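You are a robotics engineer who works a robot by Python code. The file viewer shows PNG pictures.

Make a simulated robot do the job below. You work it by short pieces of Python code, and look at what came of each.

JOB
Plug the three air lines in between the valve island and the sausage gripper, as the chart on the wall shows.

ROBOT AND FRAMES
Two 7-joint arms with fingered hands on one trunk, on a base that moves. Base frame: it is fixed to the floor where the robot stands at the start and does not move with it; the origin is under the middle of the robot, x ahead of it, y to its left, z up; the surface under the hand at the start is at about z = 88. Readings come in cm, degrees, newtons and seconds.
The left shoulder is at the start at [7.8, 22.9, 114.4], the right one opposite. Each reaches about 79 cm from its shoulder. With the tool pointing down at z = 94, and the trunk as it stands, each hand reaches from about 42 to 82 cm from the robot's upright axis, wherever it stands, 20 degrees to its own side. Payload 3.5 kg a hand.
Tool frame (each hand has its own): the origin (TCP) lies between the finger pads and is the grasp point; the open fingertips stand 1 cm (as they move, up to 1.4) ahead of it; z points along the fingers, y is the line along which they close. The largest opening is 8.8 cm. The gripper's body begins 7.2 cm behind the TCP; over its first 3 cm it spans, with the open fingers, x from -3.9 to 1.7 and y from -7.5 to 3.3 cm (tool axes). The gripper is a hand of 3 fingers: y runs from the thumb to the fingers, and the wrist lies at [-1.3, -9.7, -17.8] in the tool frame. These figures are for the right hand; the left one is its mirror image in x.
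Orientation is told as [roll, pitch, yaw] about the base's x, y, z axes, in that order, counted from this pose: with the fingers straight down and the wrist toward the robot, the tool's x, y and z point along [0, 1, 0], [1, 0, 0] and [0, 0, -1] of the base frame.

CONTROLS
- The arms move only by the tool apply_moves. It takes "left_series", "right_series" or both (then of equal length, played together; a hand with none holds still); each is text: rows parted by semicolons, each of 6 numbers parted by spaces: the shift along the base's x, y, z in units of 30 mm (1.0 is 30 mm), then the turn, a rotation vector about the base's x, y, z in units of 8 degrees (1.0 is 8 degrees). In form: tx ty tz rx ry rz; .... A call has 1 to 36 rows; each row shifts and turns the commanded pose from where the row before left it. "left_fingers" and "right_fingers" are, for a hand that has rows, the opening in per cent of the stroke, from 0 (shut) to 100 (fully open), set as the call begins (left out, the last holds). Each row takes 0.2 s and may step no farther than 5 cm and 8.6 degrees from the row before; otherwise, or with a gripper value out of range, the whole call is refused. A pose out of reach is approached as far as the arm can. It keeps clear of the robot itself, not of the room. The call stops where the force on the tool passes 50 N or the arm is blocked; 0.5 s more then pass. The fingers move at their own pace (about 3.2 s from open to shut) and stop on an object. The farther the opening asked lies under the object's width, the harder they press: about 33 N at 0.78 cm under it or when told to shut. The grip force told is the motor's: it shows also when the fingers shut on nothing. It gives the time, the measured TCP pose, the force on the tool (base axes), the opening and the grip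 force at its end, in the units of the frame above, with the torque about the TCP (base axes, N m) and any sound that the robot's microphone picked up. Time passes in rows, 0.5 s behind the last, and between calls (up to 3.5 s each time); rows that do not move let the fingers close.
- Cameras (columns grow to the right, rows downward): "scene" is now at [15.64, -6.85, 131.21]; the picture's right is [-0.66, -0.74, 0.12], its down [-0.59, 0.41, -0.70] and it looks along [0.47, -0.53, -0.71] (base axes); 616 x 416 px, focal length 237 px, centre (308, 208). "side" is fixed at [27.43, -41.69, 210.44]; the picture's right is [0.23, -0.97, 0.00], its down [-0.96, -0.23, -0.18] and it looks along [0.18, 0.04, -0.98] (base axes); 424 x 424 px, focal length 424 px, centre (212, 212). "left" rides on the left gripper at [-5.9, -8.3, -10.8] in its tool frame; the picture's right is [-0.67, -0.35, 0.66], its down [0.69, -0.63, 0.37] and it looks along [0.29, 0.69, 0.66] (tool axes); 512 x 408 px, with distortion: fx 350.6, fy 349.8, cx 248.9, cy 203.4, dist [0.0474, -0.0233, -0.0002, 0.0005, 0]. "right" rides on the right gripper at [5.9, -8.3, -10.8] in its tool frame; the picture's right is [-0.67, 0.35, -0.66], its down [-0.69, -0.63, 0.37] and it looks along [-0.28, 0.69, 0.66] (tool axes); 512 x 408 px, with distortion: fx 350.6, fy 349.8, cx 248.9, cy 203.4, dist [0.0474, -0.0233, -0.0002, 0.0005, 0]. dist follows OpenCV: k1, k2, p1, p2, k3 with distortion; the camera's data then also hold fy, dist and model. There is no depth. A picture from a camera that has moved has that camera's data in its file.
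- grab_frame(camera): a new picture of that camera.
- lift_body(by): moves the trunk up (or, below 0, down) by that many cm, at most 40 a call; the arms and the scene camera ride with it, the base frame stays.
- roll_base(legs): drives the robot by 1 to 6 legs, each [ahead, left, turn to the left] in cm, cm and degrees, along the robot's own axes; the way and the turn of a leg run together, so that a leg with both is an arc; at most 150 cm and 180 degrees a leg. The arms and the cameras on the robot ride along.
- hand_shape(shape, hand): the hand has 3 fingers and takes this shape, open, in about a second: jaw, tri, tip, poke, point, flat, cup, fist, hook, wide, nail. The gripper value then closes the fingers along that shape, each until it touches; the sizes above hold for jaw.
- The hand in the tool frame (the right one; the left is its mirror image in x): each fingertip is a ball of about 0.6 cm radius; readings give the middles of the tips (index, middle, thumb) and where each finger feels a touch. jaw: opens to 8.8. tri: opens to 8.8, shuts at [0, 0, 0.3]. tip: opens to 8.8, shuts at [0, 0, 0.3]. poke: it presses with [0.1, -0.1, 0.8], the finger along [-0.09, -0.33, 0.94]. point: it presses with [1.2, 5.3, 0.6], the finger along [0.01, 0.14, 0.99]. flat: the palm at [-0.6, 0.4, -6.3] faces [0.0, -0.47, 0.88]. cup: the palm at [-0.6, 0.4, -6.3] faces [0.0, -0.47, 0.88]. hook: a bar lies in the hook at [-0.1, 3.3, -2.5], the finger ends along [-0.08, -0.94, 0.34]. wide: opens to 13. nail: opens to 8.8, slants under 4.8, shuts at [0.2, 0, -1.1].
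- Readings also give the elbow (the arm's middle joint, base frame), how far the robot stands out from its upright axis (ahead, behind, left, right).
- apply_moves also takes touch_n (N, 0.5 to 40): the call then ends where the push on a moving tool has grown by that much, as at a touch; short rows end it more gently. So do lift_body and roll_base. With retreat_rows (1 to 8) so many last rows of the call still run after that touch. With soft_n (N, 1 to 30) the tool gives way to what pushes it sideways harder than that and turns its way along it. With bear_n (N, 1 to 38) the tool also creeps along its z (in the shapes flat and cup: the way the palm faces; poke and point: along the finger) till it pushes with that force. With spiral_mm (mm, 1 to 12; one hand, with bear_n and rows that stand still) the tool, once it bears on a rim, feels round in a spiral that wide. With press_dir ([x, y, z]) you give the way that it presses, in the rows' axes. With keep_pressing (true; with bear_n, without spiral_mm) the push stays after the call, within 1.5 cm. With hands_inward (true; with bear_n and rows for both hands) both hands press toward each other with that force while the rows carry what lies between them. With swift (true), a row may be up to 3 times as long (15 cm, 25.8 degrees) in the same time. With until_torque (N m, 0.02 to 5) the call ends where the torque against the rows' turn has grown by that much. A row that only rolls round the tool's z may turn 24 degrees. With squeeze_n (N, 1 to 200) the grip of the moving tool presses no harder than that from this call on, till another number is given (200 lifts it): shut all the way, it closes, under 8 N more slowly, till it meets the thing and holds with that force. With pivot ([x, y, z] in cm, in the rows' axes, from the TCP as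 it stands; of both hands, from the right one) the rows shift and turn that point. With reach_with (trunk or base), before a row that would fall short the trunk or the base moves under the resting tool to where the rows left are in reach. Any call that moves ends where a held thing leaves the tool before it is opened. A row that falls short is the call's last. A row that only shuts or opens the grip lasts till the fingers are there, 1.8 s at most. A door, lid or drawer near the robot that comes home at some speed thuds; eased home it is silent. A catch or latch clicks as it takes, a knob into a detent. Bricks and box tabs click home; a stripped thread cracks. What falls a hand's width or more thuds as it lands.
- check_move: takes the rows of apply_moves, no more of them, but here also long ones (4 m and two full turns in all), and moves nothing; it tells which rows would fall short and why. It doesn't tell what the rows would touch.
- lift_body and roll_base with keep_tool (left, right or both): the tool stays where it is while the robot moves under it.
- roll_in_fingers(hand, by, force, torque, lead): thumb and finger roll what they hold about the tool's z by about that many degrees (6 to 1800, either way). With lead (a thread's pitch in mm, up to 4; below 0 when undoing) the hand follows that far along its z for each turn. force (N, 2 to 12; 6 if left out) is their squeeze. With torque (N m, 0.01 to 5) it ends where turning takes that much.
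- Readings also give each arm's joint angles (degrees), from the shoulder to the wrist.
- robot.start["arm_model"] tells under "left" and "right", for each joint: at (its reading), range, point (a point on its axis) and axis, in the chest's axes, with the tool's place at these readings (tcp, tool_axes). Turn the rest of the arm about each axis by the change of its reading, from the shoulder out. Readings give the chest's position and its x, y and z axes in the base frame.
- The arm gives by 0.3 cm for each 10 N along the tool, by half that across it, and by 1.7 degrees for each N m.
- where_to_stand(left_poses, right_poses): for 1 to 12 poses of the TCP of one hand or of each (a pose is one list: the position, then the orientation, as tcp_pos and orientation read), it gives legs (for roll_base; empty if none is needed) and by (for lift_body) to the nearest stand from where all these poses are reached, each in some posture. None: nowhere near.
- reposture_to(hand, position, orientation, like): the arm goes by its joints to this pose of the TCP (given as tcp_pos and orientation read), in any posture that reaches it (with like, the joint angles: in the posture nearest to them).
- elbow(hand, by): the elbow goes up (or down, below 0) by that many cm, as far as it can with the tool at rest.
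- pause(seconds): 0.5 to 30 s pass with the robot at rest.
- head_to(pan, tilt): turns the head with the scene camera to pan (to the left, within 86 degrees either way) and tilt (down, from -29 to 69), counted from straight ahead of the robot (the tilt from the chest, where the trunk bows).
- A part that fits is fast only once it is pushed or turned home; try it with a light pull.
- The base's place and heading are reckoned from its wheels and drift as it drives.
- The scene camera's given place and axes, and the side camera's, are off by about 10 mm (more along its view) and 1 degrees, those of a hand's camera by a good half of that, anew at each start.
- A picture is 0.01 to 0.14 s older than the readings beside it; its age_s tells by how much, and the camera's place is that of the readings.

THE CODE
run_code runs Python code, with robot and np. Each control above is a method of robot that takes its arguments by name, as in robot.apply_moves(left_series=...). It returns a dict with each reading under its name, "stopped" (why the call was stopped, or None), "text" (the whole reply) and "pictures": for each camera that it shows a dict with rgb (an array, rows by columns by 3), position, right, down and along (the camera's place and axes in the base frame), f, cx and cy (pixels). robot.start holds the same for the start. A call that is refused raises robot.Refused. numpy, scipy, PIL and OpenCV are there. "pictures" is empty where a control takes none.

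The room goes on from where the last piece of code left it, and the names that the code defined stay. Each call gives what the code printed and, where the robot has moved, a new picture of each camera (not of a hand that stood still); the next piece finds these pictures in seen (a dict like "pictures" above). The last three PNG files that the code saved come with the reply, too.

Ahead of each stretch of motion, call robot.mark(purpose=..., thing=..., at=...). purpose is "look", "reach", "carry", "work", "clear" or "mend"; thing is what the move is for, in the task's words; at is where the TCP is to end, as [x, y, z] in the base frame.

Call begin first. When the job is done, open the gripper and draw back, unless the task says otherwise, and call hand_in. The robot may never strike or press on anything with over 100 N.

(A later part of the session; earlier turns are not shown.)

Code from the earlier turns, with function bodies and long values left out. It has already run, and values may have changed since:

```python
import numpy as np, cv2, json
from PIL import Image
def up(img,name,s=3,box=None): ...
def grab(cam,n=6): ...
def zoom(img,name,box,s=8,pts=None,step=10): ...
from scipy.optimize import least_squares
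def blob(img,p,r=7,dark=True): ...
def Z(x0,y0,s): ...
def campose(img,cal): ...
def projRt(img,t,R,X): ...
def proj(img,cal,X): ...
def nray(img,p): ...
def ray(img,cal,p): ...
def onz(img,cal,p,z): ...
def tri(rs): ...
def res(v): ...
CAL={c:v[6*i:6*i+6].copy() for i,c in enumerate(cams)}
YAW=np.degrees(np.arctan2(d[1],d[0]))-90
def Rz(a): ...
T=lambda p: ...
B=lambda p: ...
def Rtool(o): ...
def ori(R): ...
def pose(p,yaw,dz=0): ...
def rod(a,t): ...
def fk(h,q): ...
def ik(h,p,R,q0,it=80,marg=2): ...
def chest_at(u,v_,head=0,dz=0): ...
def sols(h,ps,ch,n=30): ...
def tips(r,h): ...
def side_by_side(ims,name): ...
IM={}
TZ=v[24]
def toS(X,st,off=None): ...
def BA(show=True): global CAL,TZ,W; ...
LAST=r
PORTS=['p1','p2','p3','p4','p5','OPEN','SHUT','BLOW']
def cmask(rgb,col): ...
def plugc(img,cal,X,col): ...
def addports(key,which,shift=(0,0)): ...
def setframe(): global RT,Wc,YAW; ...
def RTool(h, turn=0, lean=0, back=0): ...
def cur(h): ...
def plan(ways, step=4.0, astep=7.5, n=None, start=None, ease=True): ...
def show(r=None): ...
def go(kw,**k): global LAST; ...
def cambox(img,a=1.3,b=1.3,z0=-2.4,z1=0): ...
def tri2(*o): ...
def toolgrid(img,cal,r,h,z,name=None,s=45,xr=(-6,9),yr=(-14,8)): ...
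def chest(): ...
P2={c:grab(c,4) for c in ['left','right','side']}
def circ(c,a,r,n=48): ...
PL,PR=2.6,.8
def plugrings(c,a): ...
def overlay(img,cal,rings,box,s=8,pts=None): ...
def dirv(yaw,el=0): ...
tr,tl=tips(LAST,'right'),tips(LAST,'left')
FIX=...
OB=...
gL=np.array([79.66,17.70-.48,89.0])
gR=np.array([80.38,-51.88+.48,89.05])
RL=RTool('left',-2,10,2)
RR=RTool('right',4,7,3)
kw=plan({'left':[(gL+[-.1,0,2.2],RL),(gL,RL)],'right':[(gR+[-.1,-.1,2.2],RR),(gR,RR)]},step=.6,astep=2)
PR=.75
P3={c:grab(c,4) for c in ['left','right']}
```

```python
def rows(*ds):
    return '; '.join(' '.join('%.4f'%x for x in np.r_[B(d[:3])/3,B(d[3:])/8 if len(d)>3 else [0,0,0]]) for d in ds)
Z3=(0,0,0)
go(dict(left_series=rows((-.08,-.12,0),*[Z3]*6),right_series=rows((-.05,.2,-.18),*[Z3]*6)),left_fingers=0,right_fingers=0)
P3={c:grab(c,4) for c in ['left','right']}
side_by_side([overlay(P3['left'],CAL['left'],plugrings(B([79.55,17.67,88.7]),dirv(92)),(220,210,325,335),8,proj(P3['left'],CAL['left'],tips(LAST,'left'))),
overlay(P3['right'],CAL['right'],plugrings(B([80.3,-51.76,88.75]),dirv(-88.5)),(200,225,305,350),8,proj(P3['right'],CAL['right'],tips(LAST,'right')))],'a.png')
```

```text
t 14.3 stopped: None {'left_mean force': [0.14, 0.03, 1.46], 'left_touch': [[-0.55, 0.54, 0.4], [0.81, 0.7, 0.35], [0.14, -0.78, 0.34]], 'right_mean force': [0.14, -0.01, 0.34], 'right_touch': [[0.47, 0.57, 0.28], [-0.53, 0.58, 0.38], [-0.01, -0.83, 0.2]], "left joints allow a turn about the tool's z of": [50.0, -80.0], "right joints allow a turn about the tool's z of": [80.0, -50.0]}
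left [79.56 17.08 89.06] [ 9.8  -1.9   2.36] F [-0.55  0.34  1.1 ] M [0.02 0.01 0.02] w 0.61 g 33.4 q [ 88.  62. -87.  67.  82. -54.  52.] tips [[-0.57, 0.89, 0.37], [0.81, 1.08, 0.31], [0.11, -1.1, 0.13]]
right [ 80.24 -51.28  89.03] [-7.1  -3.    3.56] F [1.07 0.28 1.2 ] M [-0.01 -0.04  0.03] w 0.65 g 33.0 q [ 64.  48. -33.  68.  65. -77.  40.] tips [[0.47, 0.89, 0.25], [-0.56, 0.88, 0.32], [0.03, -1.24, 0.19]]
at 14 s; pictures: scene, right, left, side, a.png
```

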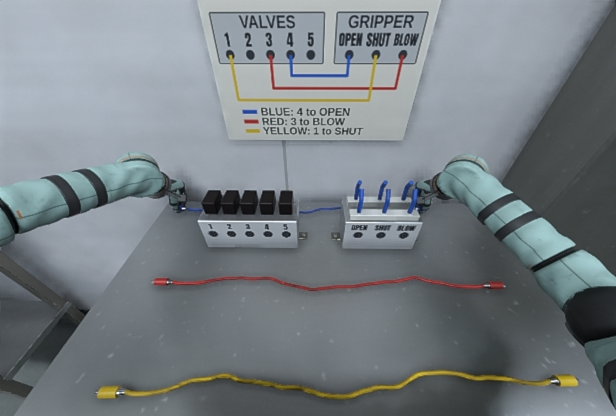

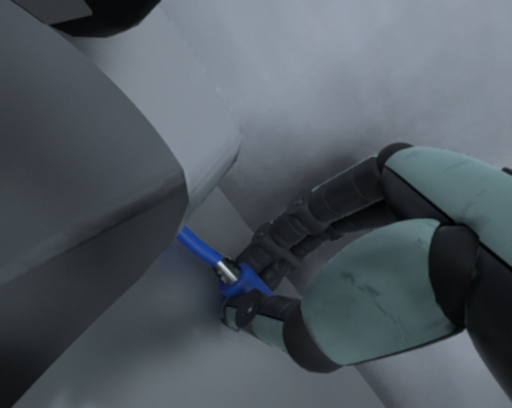

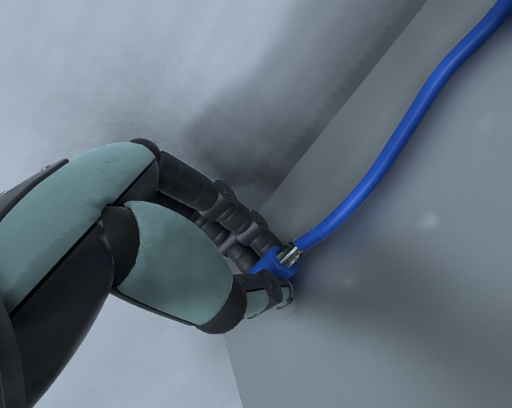

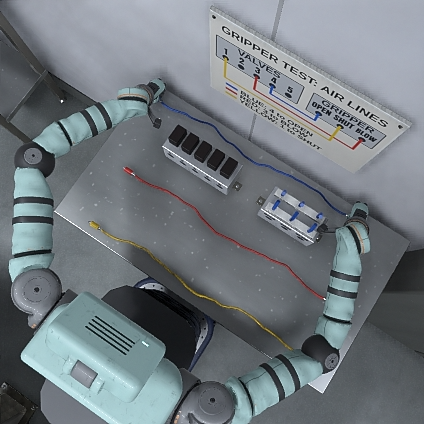

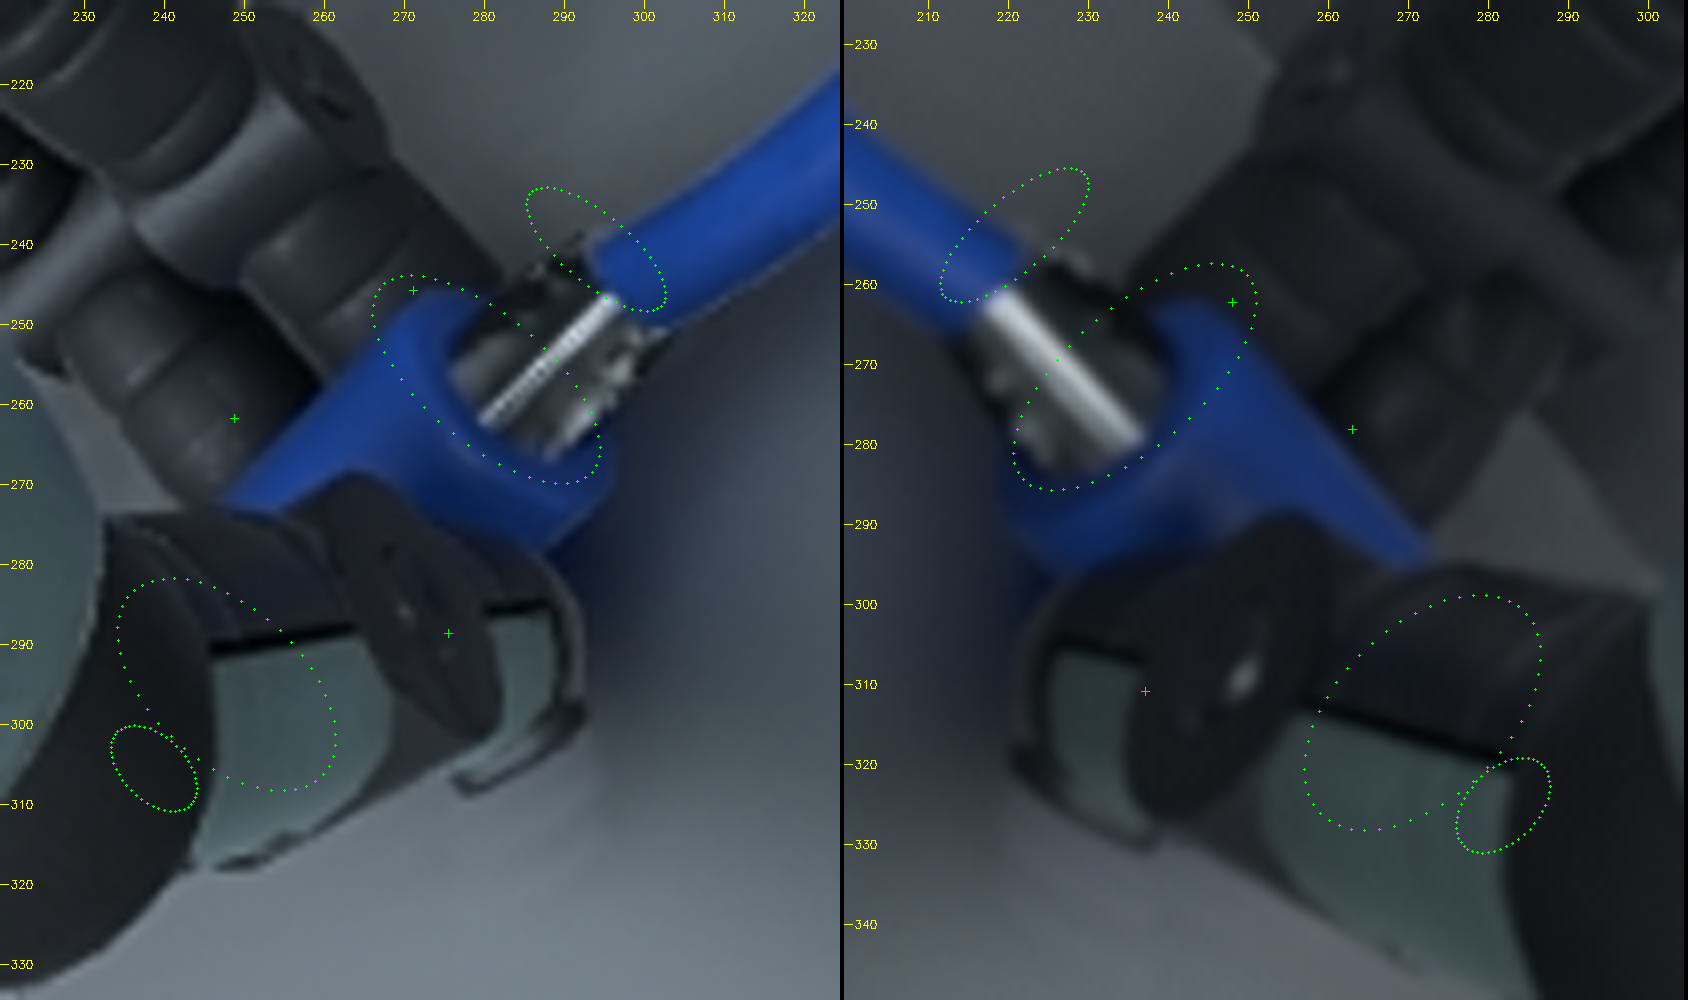

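```python
w={'left':[((79.0,16.2,96),RTool('left',-2,10,4)),((77.5,15.4,107),RTool('left',0,10,10)),((73,15.2,114.5),RTool('left',2,10,15))],
   'right':[((79.6,-52.1,96),RTool('right',4,7,4)),((78,-52.8,107),RTool('right',4,7,10)),((73,-52.9,114.5),RTool('right',4,7,15))]}
kw=plan(w,step=3);c=robot.check_move(**kw);print(c['text'].split('\n')[0])
if c['text'].startswith('every row'):
    robot.mark(purpose='carry',thing='blue air line',at=[float(x) for x in B(T(Wc['OPEN'])-[4.5,0,0])])
    go(kw)
```

```text
every row is in reach
t 16.9 stopped: None {'left_touch': [[-0.46, 0.71, 0.28], [0.78, 0.74, 0.33], [-0.16, -0.72, 0.26]], 'right_touch': [[0.59, 0.54, 0.29], [-0.74, 0.61, 0.45], [0.13, -0.8, 0.12]], "left joints allow a turn about the tool's z of": [90.0, -110.0], "right joints allow a turn about the tool's z of": [80.0, -90.0]}
left [ 72.82  15.4  114.48] [ 10.4  -15.1   -2.44] F [ 0.09  0.03 -0.1 ] M [ 0.02 -0.02 -0.02] w 0.6 g 33.3 q [109.  84. -78.  94.  92. -73.  57.] tips [[-0.57, 0.89, 0.37], [0.81, 1.08, 0.31], [-0.06, -1.11, 0.24]]
right [ 73.01 -53.03 114.75] [ -7.   -15.1    4.06] F [ 0.46  0.8  -0.5 ] M [-0.01 -0.04  0.03] w 0.59 g 33.5 q [  75.   68.  -22.   92.   87. -101.   55.] tips [[0.59, 0.91, 0.26], [-0.67, 0.87, 0.31], [0.09, -1.18, 0.21]]
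at 17 s; pictures: scene, right, left, side
```

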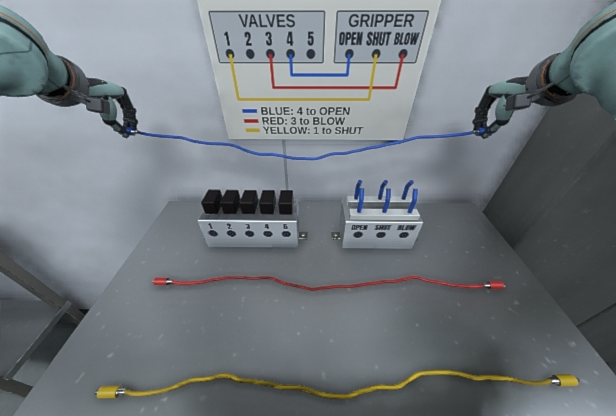

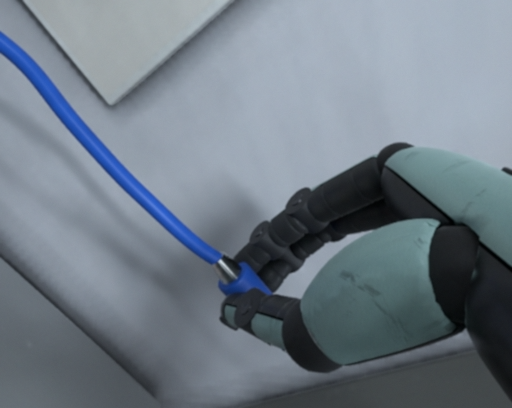

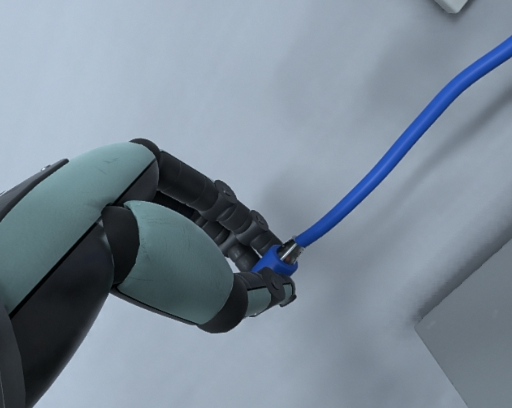

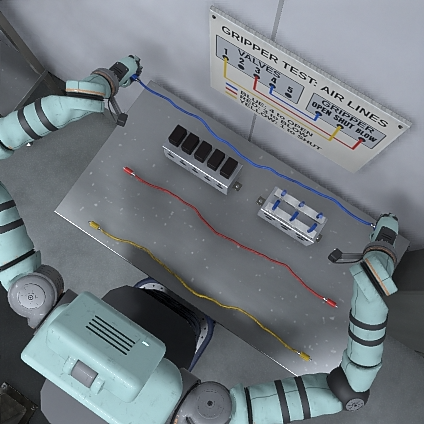

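```python
p4,pO=T(Wc['p4']),T(Wc['OPEN'])
w={'left':[((60,14,113),RTool('left',20,10,12)),((55,1,105),RTool('left',62,10,5)),((57.5,-8.5,96.5),RTool('left',86,10,1)),(p4+[-4.0,0,.3],RTool('left',90,10,0))],
   'right':[((60,-52.5,113),RTool('right',20,7,12)),((55,-42,105),RTool('right',62,7,5)),((57.5,-33,96.5),RTool('right',86,7,1)),(pO+[-4.0,0,.3],RTool('right',90,7,0))]}
kw=plan(w,step=3,astep=6);c=robot.check_move(**kw);print(len(kw['left_series'].split(';')),c['text'].split('\n')[0])
if c['text'].startswith('every row'): go(kw)
```

```text
20 every row is in reach
t 21.3 stopped: stopped in row 20 (right hand): the held thing left the tool; the commanded pose is now the measured one {'left_touch': [[-0.5, 0.67, 0.34], [0.76, 0.72, 0.33], [-0.06, -0.75, 0.26]], "left joints allow a turn about the tool's z of": [100.0, -20.0], "right joints allow a turn about the tool's z of": [110.0, -80.0], 'stopped in row 20 (right hand)': 'the held thing left the tool; the commanded pose is now the measured one'}
left [ 61.74 -10.39  93.49] [  9.8   -0.4  -89.84] F [ 0.32 -0.31 -0.3 ] M [ 0.01 -0.04  0.01] w 0.6 g 34.0 q [ 92.  62. -80. 102. 124. -53. -28.] tips [[-0.57, 0.89, 0.37], [0.81, 1.08, 0.31], [-0.06, -1.11, 0.24]]
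right [ 61.68 -30.9   93.4 ] [-6.8   0.1  90.06] F [ 0.44 -0.05  0.2 ] M [0.01 0.03 0.03] w 0.01 g 14.2 q [  58.   44.  -27.   99.  116. -102.   -8.] tips [[0.54, 0.11, 0.23], [-0.87, 0.14, 0.31], [-0.11, 0.8, -0.27]]
at 21 s; pictures: scene, right, left, side
```

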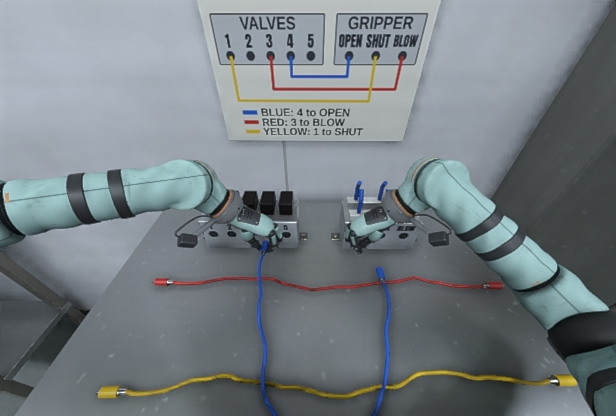

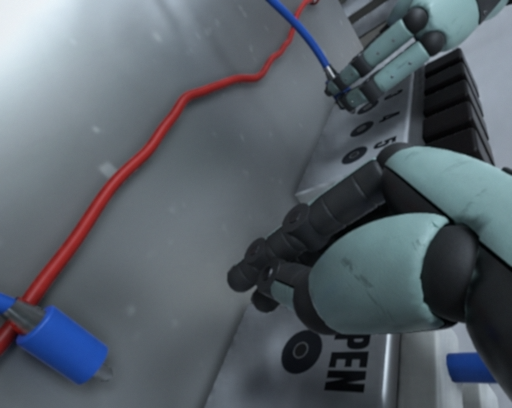

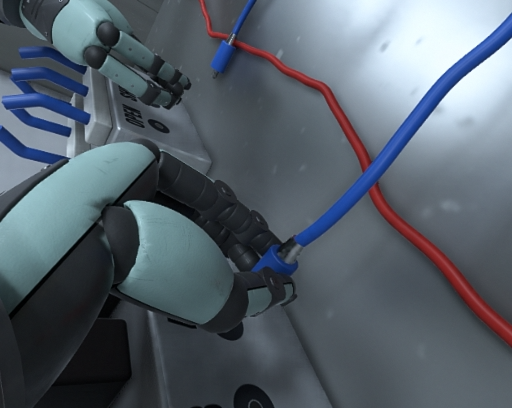

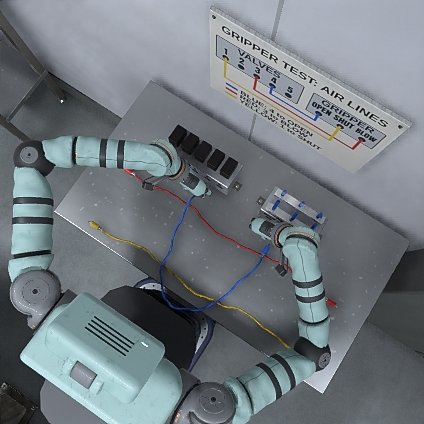

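```python
P4={c:grab(c,4) for c in ['left','right','scene','side']}
side_by_side([zoom(P3['left'],None,(220,210,325,335),8),zoom(P4['left'],None,(220,210,325,335),8)],'a.png')
def gam(img,g=.6):
    q=dict(img);q['rgb']=(255*(img['rgb']/255.)**g).astype(np.uint8);return q
PW=np.array([Wc[n] for n in PORTS])
side_by_side([zoom(gam(P4['right']),None,(305,50,400,175),8,proj(P4['right'],CAL['right'],np.r_[PW[:5],tips(LAST,'left')])),zoom(gam(P4['scene']),None,(235,215,300,280),14,proj(P4['scene'],CAL['scene'],np.r_[PW[:5],tips(LAST,'left')]))],'b.png')
side_by_side([zoom(P4['right'],None,(0,270,340,408),3,proj(P4['right'],CAL['right'],PW[5:6])),zoom(P4['left'],None,(130,10,260,150),5,proj(P4['left'],CAL['left'],PW[5:6]))],'c.png')
```

```text
at 21 s; pictures: a.png, b.png, c.png
```

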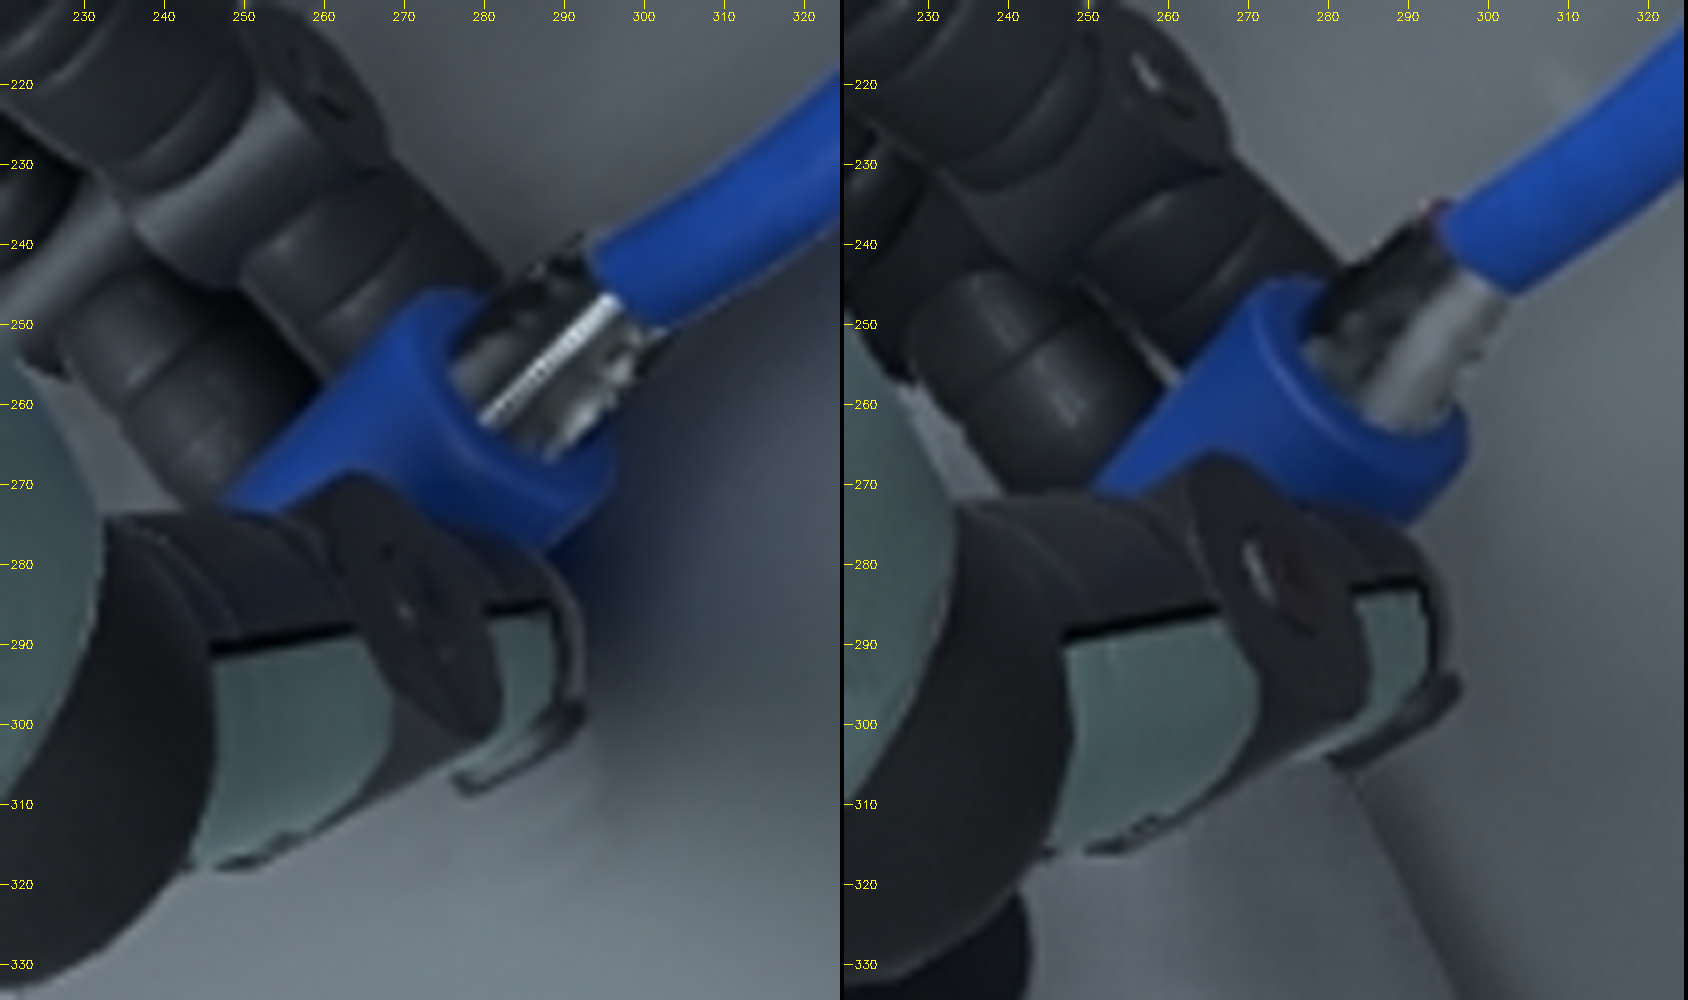

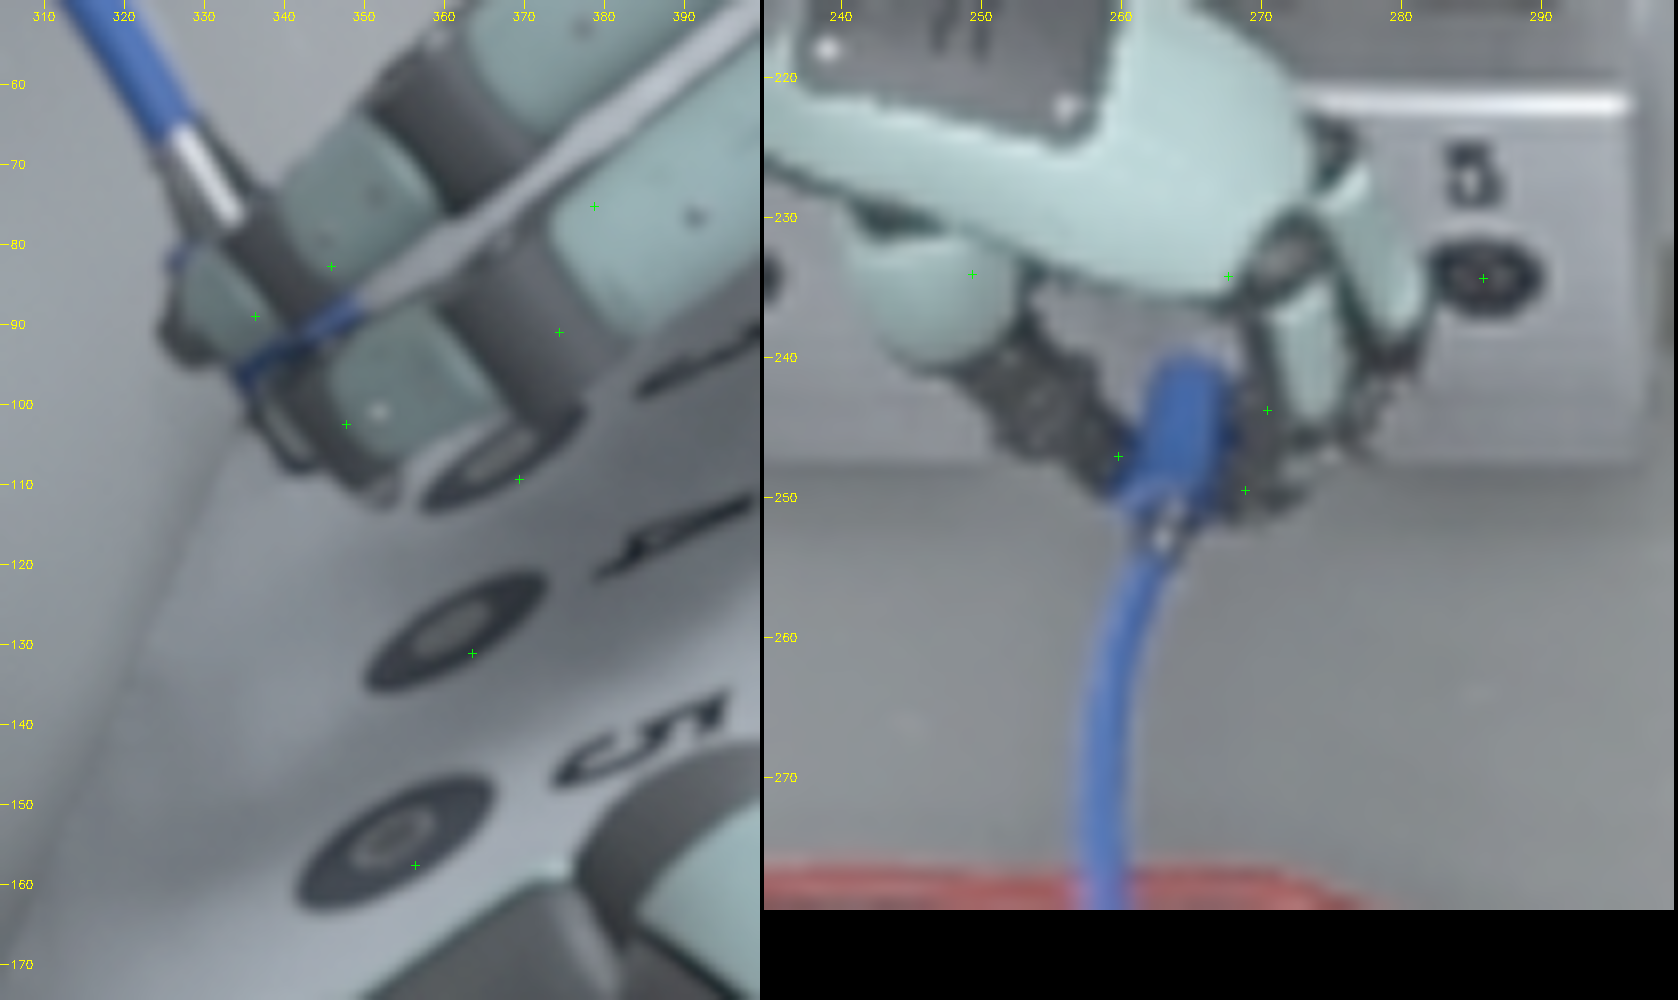

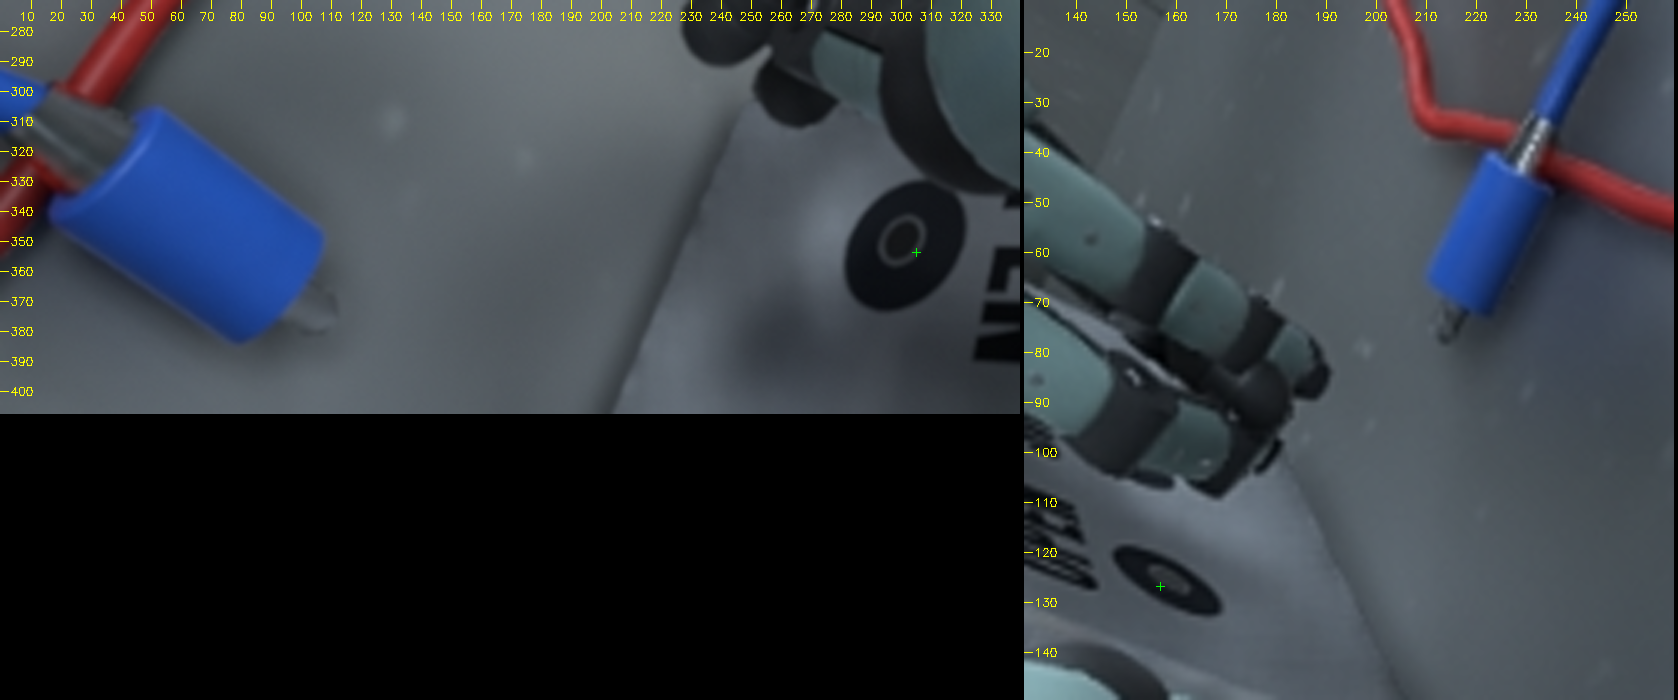

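```python
for c in('left','right','scene'): IM[c+'4']=dict(P4[c],cam=c,stand=1)
a=Z(305,50,8);OB+=[('right4','p4',np.array(a(456,632)),.5),('right4','p5',np.array(a(394,841)),.5)]
a=Z(0,270,3);OB+=[('right4','OPEN',np.array(a(903,241)),.9)]
a=Z(130,10,5);OB+=[('left4','OPEN',np.array(a(1168-1024,580)),.5)]
addports('scene4',['p5','BLOW'])
BA();setframe();print(YAW)
for n in PORTS+['rL','rR','yL','yR']: print(n,T(Wc[n]))
def segdist(P,p):
    A=P;Bq=np.roll(P,-1,0);d=Bq-A;t=np.clip(((p-A)*d).sum(1)/((d*d).sum(1)+1e-12),0,1);e=p-(A+t[:,None]*d);i=np.argmin((e*e).sum(1))
    return np.linalg.norm(e[i])*np.sign(d[i,0]*e[i,1]-d[i,1]*e[i,0])
from scipy.spatial import ConvexHull
CL,NL=1.1,.8
def fitplug(ob,c0,yaw0,el0=0,free=False,extra=None):
    # ob: (img,cam,kind,pts,sigma); kinds: hull, rear (ring), collar, nipple, rearc
    def rs(v):
        c=B(v[:3]);a=dirv(v[3],v[4]);L,R_,cl,nl=v[5:9] if free else (PL,PR,CL,NL);r=[]
        for img,cam,kind,pts,sg in ob:
            pr=lambda X:proj(img,CAL[cam],X)
            if kind in('hull','rear'):
                P=pr(circ(c-a*L/2,a,R_))
                if kind=='hull': P=np.r_[P,pr(circ(c+a*L/2,a,R_))];P=P[ConvexHull(P).vertices]
                r+=[segdist(P,np.array(p))/sg for p in pts]
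            else: r+=list((pr(c+a*{'collar':-L/2-cl,'nipple':L/2+nl,'rearc':-L/2,'centre':0,'frontc':L/2}[kind])-pts[0])/sg)
        if extra: r+=list(extra(c,a))
        return np.array(r)
    s=least_squares(rs,np.r_[c0,yaw0,el0,[PL,PR,CL,NL] if free else []],x_scale=np.r_[.1,.1,.1,2,2,[.1]*4 if free else []],diff_step=None)
    print('fit',s.x,'sd',np.sqrt(np.diag(np.linalg.pinv(s.jac.T@s.jac))),'res',np.round(s.fun,1));return s.x
a=Z(0,270,3);b=lambda X,Y:Z(130,10,5)(X-1024,Y)
fR=fitplug([(P4['right'],'right','hull',[a(*p) for p in[(162,107),(230,158),(310,222),(320,262),(288,306),(245,342),(180,306),(80,236),(50,210)]],1),(P4['right'],'right','nipple',[a(337,320)],2),(P4['right'],'right','collar',[a(40,105)],2.5),
 (P4['left'],'left','hull',[b(*p) for p in[(1490,155),(1460,210),(1430,268),(1445,296),(1485,315),(1515,265),(1548,195)]],.6),(P4['left'],'left','nipple',[b(1441,344)],1),(P4['left'],'left','collar',[b(1542,119)],1)],[58.5,-35,88.9],0,free=True)
```

```text
scene4 p5 [285.89 234.34] [-4.65  2.93] [ 9.94 17.06]
scene4 BLOW [403.13 235.15] [-0.15  0.27] [5.39 9.36]
{'scene': array([ 0.66, -0.33, -0.79,  0.03, -0.16, -0.2 ]), 'side': array([-0.25, -0.58,  0.29, -0.11, -0.04,  0.24]), 'left': array([-0.34, -0.08, -0.92,  0.03, -0.12,  0.42]), 'right': array([-0.37, -0.52,  0.36,  0.23, -0.35,  0.02])} table 87.86 {0: array([0., 0., 0.]), 1: array([0.09, 0.59, 0.24])}
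sd table 0.11241684091160063 sd p4 [0.06 0.05 0.06]
  big scene4 p5 [ 4.34 -2.77]
fix [('right0', array([-0.9, -3.9])), ('right0', array([-1. , -3.1])), ('left0', array([1.2, 0.2])), ('left0', array([ 0.7, -0.5])), ('scene0', array([-0.4, -0.7])), ('scene0', array([ 0.2, -1.9])), ('left2', array([-1.5, -0.2])), ('left2', array([-0.4,  0.9])), ('left2', array([ 1.5, -1.1])), ('right2', array([ 1.4, -2.1])), ('right2', array([-0.3, -3. ])), ('right2', array([-1. , -0.1]))]
-19.817419794856676
p1 [65.8   2.35 92.76]
p2 [65.8  -1.89 92.76]
p3 [65.78 -6.09 92.76]
p4 [ 65.77 -10.3   92.76]
p5 [ 65.75 -14.5   92.76]
OPEN [ 65.77 -30.96  92.75]
SHUT [ 65.78 -36.18  92.76]
BLOW [ 65.8  -41.43  92.75]
rL [55.83 11.25 88.72]
rR [ 55.66 -58.5   89.01]
yL [37.16 10.06 88.76]
yR [ 39.29 -59.66  88.92]
fit [ 58.28 -35.33  88.65   1.71  -4.94   2.6    0.74   0.98   1.02] sd [0.02 0.01 0.03 0.71 1.25 0.04 0.01 0.07 0.07] res [-0.1 -0.3  0.2  0.1  1.  -0.2 -0.3  0.2 -1.5 -0.5  0.7  0.1  0.8  2.3  0.7 -0.7 -0.8 -0.5  1.1  0.8 -0.1 -0.   0.2 -0.6]
at 21 s; pictures: none, as the robot has not moved
```

```python
OB=[o for o in OB if not(o[0]=='scene4' and o[1]=='p5')]
BA(False);setframe();PL,PR,CL,NL=2.6,.745,1.0,1.0
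a=lambda X,Y:Z(220,210,8)(X-844,Y);b=Z(305,50,8);c_=lambda X,Y:Z(235,215,14)(X-764,Y)
obL=[(P4['left'],'left','hull',[a(*p) for p in[(1090,485),(1160,406),(1235,316),(1262,284),(1295,276),(1462,415),(1468,450),(1455,478),(1412,523)]],.7),
(P4['left'],'left','rear',[a(*p) for p in[(1270,345),(1308,402),(1370,450)]],1.5),
(P4['left'],'left','collar',[a(1476,248)],1),(P4['right'],'right','collar',[b(178,135)],1.5),(P4['scene'],'scene','hull',[c_(1190,353),c_(1146,400),c_(1230,400)],.5),(P4['scene'],'scene','collar',[c_(1155,560)],.7)]
pl,Rl=cur('left')
fL=fitplug(obL,T(pl)+[.5,0,-.3],0)
fL1=fitplug(obL[:3],T(pl)+[.5,0,-.3],0,extra=lambda c,a:[((Rl.T@(c-.5*a-pl))[1]+.03)/.05])
for f in(fL,fL1): print('in tool',Rl.T@(B(f[:3])-pl),Rl.T@dirv(*f[3:5]))
rg=plugrings(B(fL[:3]),dirv(*fL[3:5]))
side_by_side([overlay(P4['left'],CAL['left'],rg,(230,220,320,310),8),overlay(gam(P4['right']),CAL['right'],rg,(315,55,380,145),8),overlay(gam(P4['scene']),CAL['scene'],rg,(250,225,280,265),18)],'a.png')
print(T(Wc['p4']),TZ)
```

```text
fit [ 62.05 -10.14  92.95   0.98   1.99] sd [0.03 0.04 0.05 1.24 1.42] res [ 0.1  0.6  0.5  0.4 -0.1  0.1  0.7  0.5  0.7  0.5  0.2  0.3 -0.1 -0.2  0.4  0.6  0.6  0.9  0.9  0.7  0.6]
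fit [ 62.16 -10.28  92.78   1.13   2.6 ] sd [0.04 0.05 0.06 1.7  1.85] res [ 0.   0.4  0.1  0.1 -0.2 -0.1  0.4  0.   0.2  0.2 -0.1  0.  -0.1 -0.1  0.1]
in tool [ 0.21 -0.18  0.58] [ 0.99 -0.01  0.14]
in tool [ 0.29 -0.03  0.77] [ 0.99 -0.02  0.13]
[ 65.78 -10.28  92.76] 87.86110141576943
at 21 s; pictures: a.png
```

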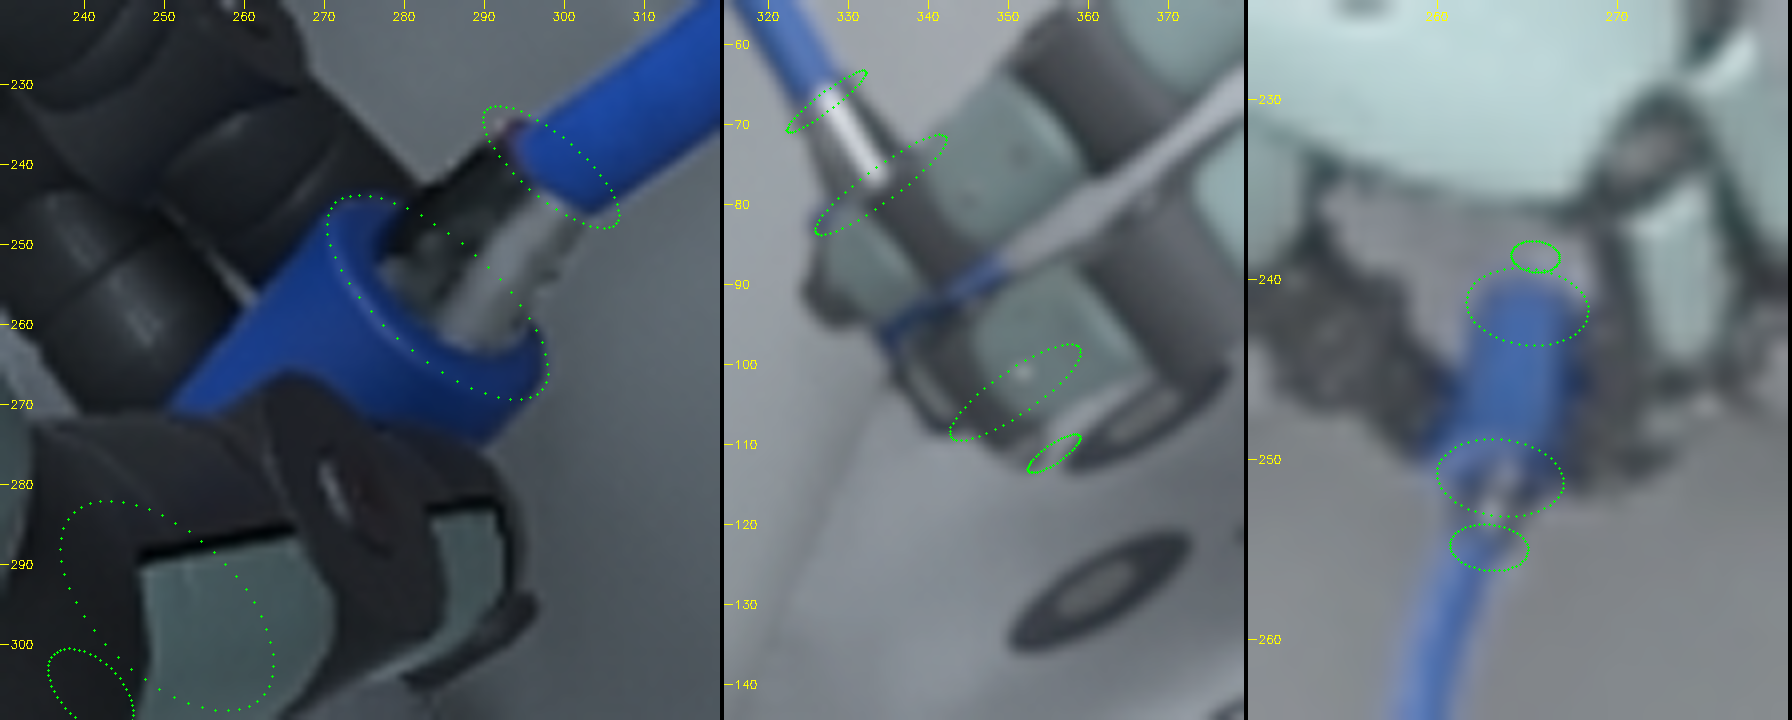

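```python
robot.mark(purpose='work',thing='blue air line into valve port 4',at=[float(x) for x in B(T(pl)+[2.45,-.14,-.22])])
go(dict(left_series=rows((.5,-.09,-.14),(.45,-.05,-.08),(.3,0,0),*[(.2,0,0)]*7)),touch_n=6)
print(LAST['text'][-300:])
```

```text
t 23.7 stopped: stopped in row 8 (left hand): the force on the tool changed by as much as was asked; the commanded pose now lies on the row's line, as far along as the tool got {'left_touch': [[-0.48, 0.72, 0.44], [0.8, 0.63, 0.28], [-0.05, -0.79, 0.27]], "left joints allow a turn about the tool's z of": [100.0, -30.0], 'stopped in row 8 (left hand)': "the force on the tool changed by as much as was asked; the commanded pose now lies on the row's line, as far along as the tool got"}
left [ 63.54 -10.56  93.28] [ 10.1   -0.3  -89.67] F [-0.69 -0.14  0.8 ] M [ 0.01 -0.06 -0.05] w 0.61 g 32.5 q [ 92.  59. -79.  97. 126. -55. -30.] tips [[-0.57, 0.89, 0.37], [0.79, 1.05, 0.21], [-0.06, -1.11, 0.24]]
right [ 61.72 -30.82  93.38] [-7.    0.1  89.93] F [ 0.04  0.76 -0.1 ] M [ 0.01 -0.01 -0.03] w 0.01 g 3.4 q [  58.   44.  -26.   99.  116. -102.   -8.] tips [[0.92, -0.01, 0.25], [-0.97, 0.03, 0.27], [0.02, 0.64, -0.12]]
 -22.38, 111.79]
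chest axes: [[0.9273, -0.3282, -0.1802], [0.3337, 0.9427, 0.0002], [0.1699, -0.0603, 0.9836]]
head pan, tilt: [-0.1, 30.1]
stopped in row 8 (left hand): the force on the tool changed by as much as was asked; the commanded pose now lies on the row's line, as far along as the tool got
at 24 s; pictures: scene, left, side
```

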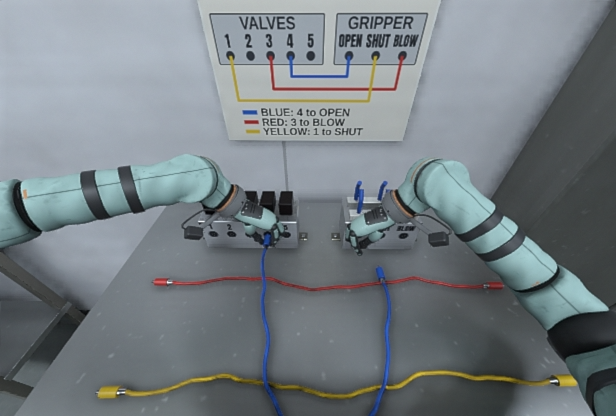

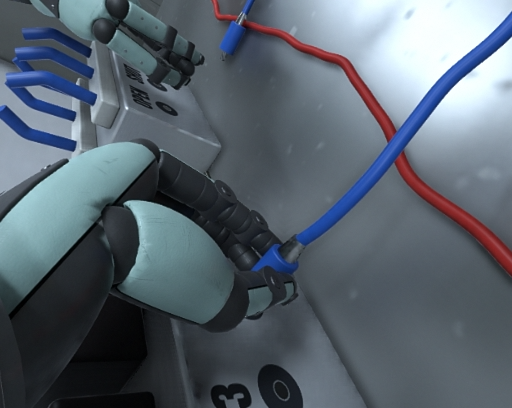

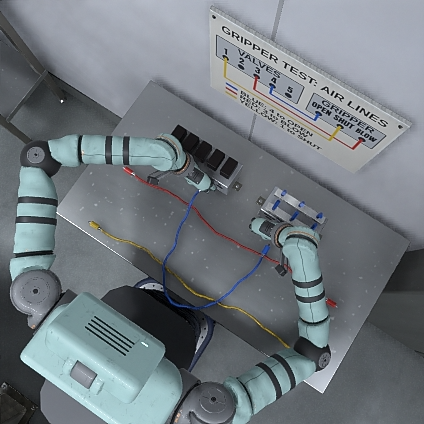

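```python
P5={c:grab(c,4) for c in ['left','right','scene']}
PW=np.array([Wc[n] for n in PORTS])
rg=plugrings(Wc['p4']-dirv(0)*(PL/2+.65),dirv(0))
Image.fromarray(overlay(gam(P5['left']),CAL['left'],rg,(200,215,330,408),7,proj(P5['left'],CAL['left'],PW[2:4]))).save('a.png')
side_by_side([overlay(gam(P5['right']),CAL['right'],rg,(315,65,395,170),9,proj(P5['right'],CAL['right'],PW[2:5])),overlay(gam(P5['scene']),CAL['scene'],rg,(245,220,295,265),18,proj(P5['scene'],CAL['scene'],PW[2:5]))],'b.png')
```

```text
at 24 s; pictures: a.png, b.png
```

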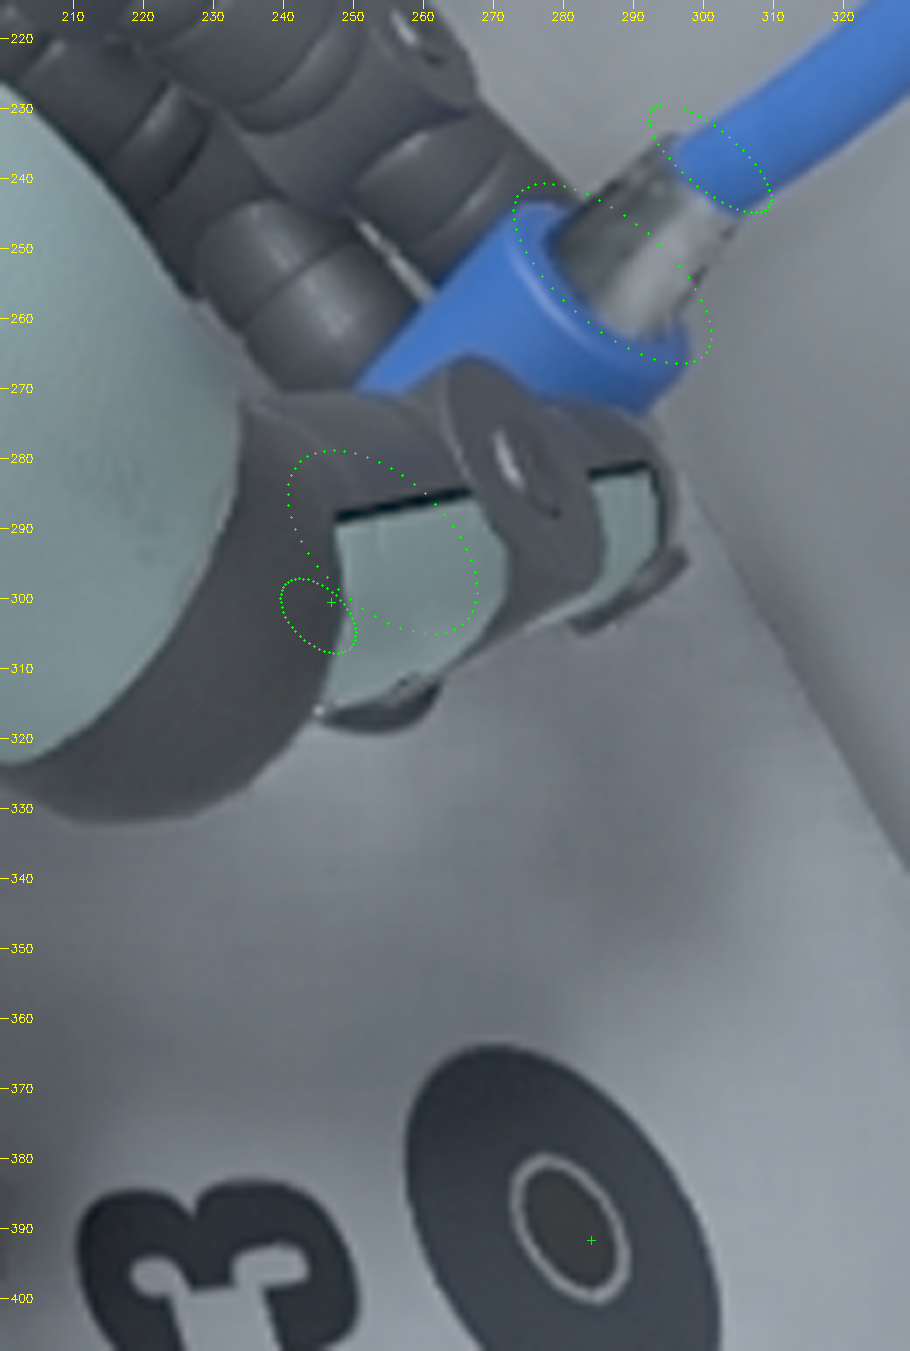

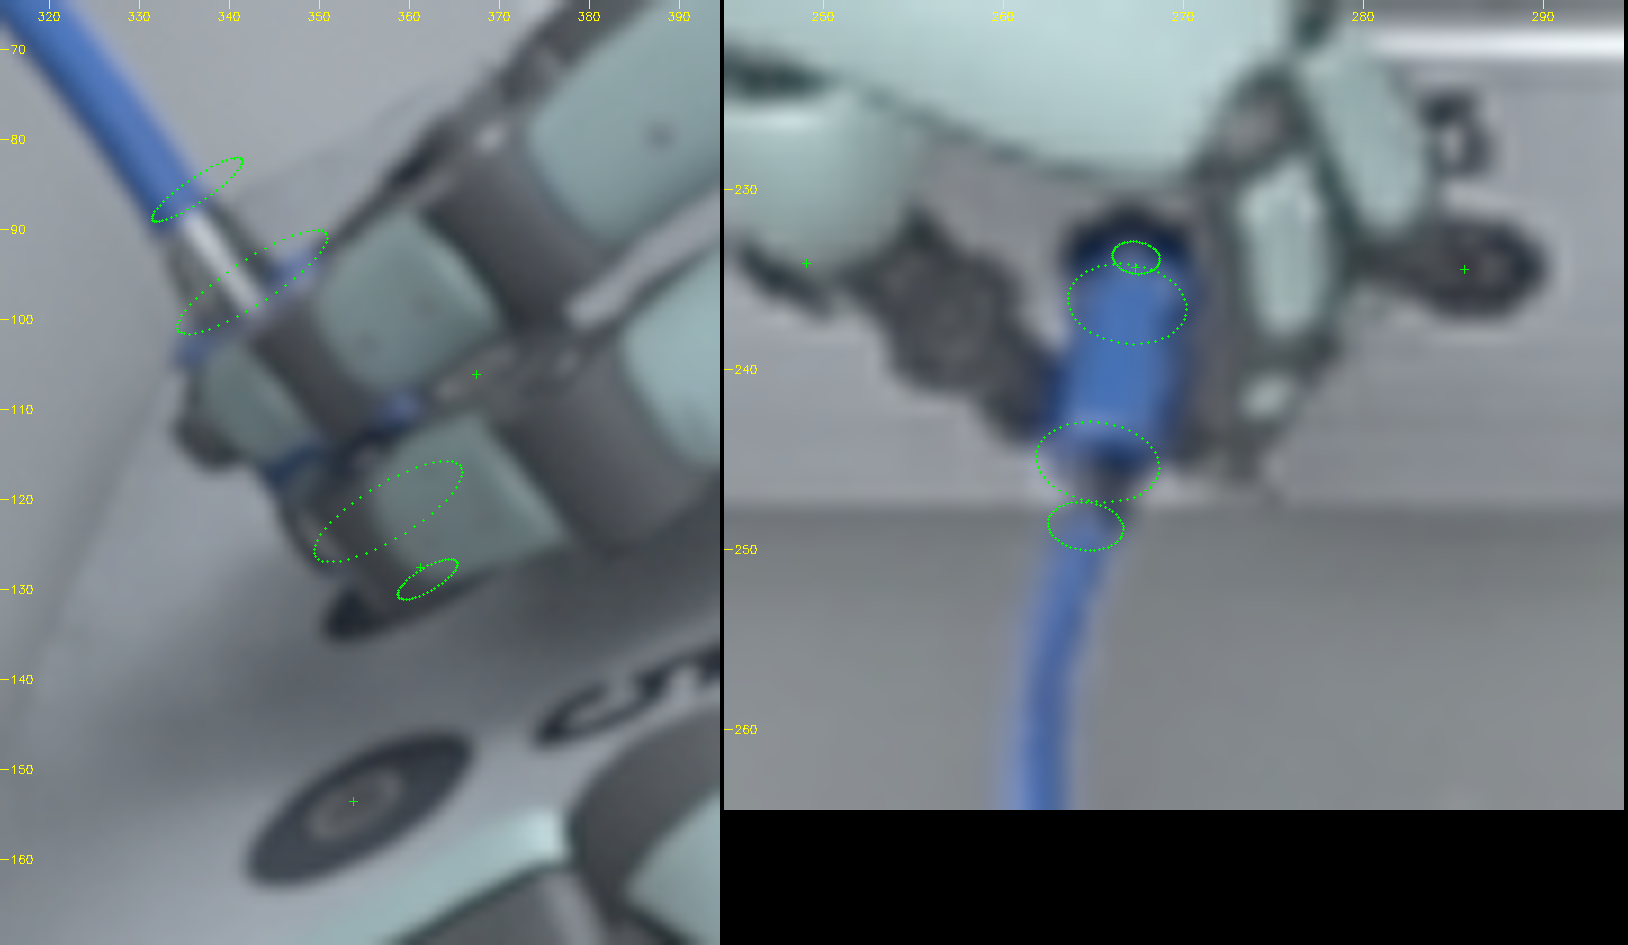

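```python
U=[float(x) for x in B([1,0,0])]
go(dict(left_series=rows(*[Z3]*6)),bear_n=18,press_dir=U)
print(LAST['text'][-400:])
```

```text
t 25.4 stopped: None {'left_mean force': [-9.93, 1.22, 0.88], 'left_touch': [[-0.61, 0.69, 0.41], [0.77, 0.67, 0.32], [-0.26, -0.64, 0.22]], 'right_mean force': [0.07, 0.0, -0.04], "left joints allow a turn about the tool's z of": [90.0, -30.0], 'heard': 'snap'}
left [ 64.23 -10.48  93.42] [  9.8   -0.3  -89.87] F [-9.67 -1.79  1.8 ] M [-0.    0.01 -0.06] w 0.61 g 32.6 q [ 91.  58. -78.  94. 127. -56. -32.] tips [[-0.63, 0.94, 0.41], [0.7, 1.02, 0.18], [-0.34, -1.16, 0.18]]
right [ 61.68 -30.86  93.4 ] [-7.    0.1  89.93] F [-0.48  0.15 -0.9 ] M [-0.01  0.03 -0.03] w 0.01 g 3.3 q [  58.   43.  -27.   99.  116. -102.   -9.] tips [[0.77, 0.07, 0.21], [-0.97, 0.03, 0.27], [-0.04, 0.6, -0.11]]
-8.7]
right_elbow: [18.93, -68.31, 99.36]
left joints allow a turn about the tool's z of: [90.0, -30.0]
trunk travel left (down, up): [-19.6, 25.9]
robot x, y, heading: [2.92, -21.36, -19.6]
stands out: [58.2, 24.4, 46.8, 46.8]
chest position: [4.96, -22.44, 111.7]
chest axes: [[0.9276, -0.3282, -0.1786], [0.3337, 0.9427, 0.0006], [0.1681, -0.0602, 0.9839]]
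head pan, tilt: [-0.1, 30.1]
heard: snap
at 25 s; pictures: scene, left, side
```

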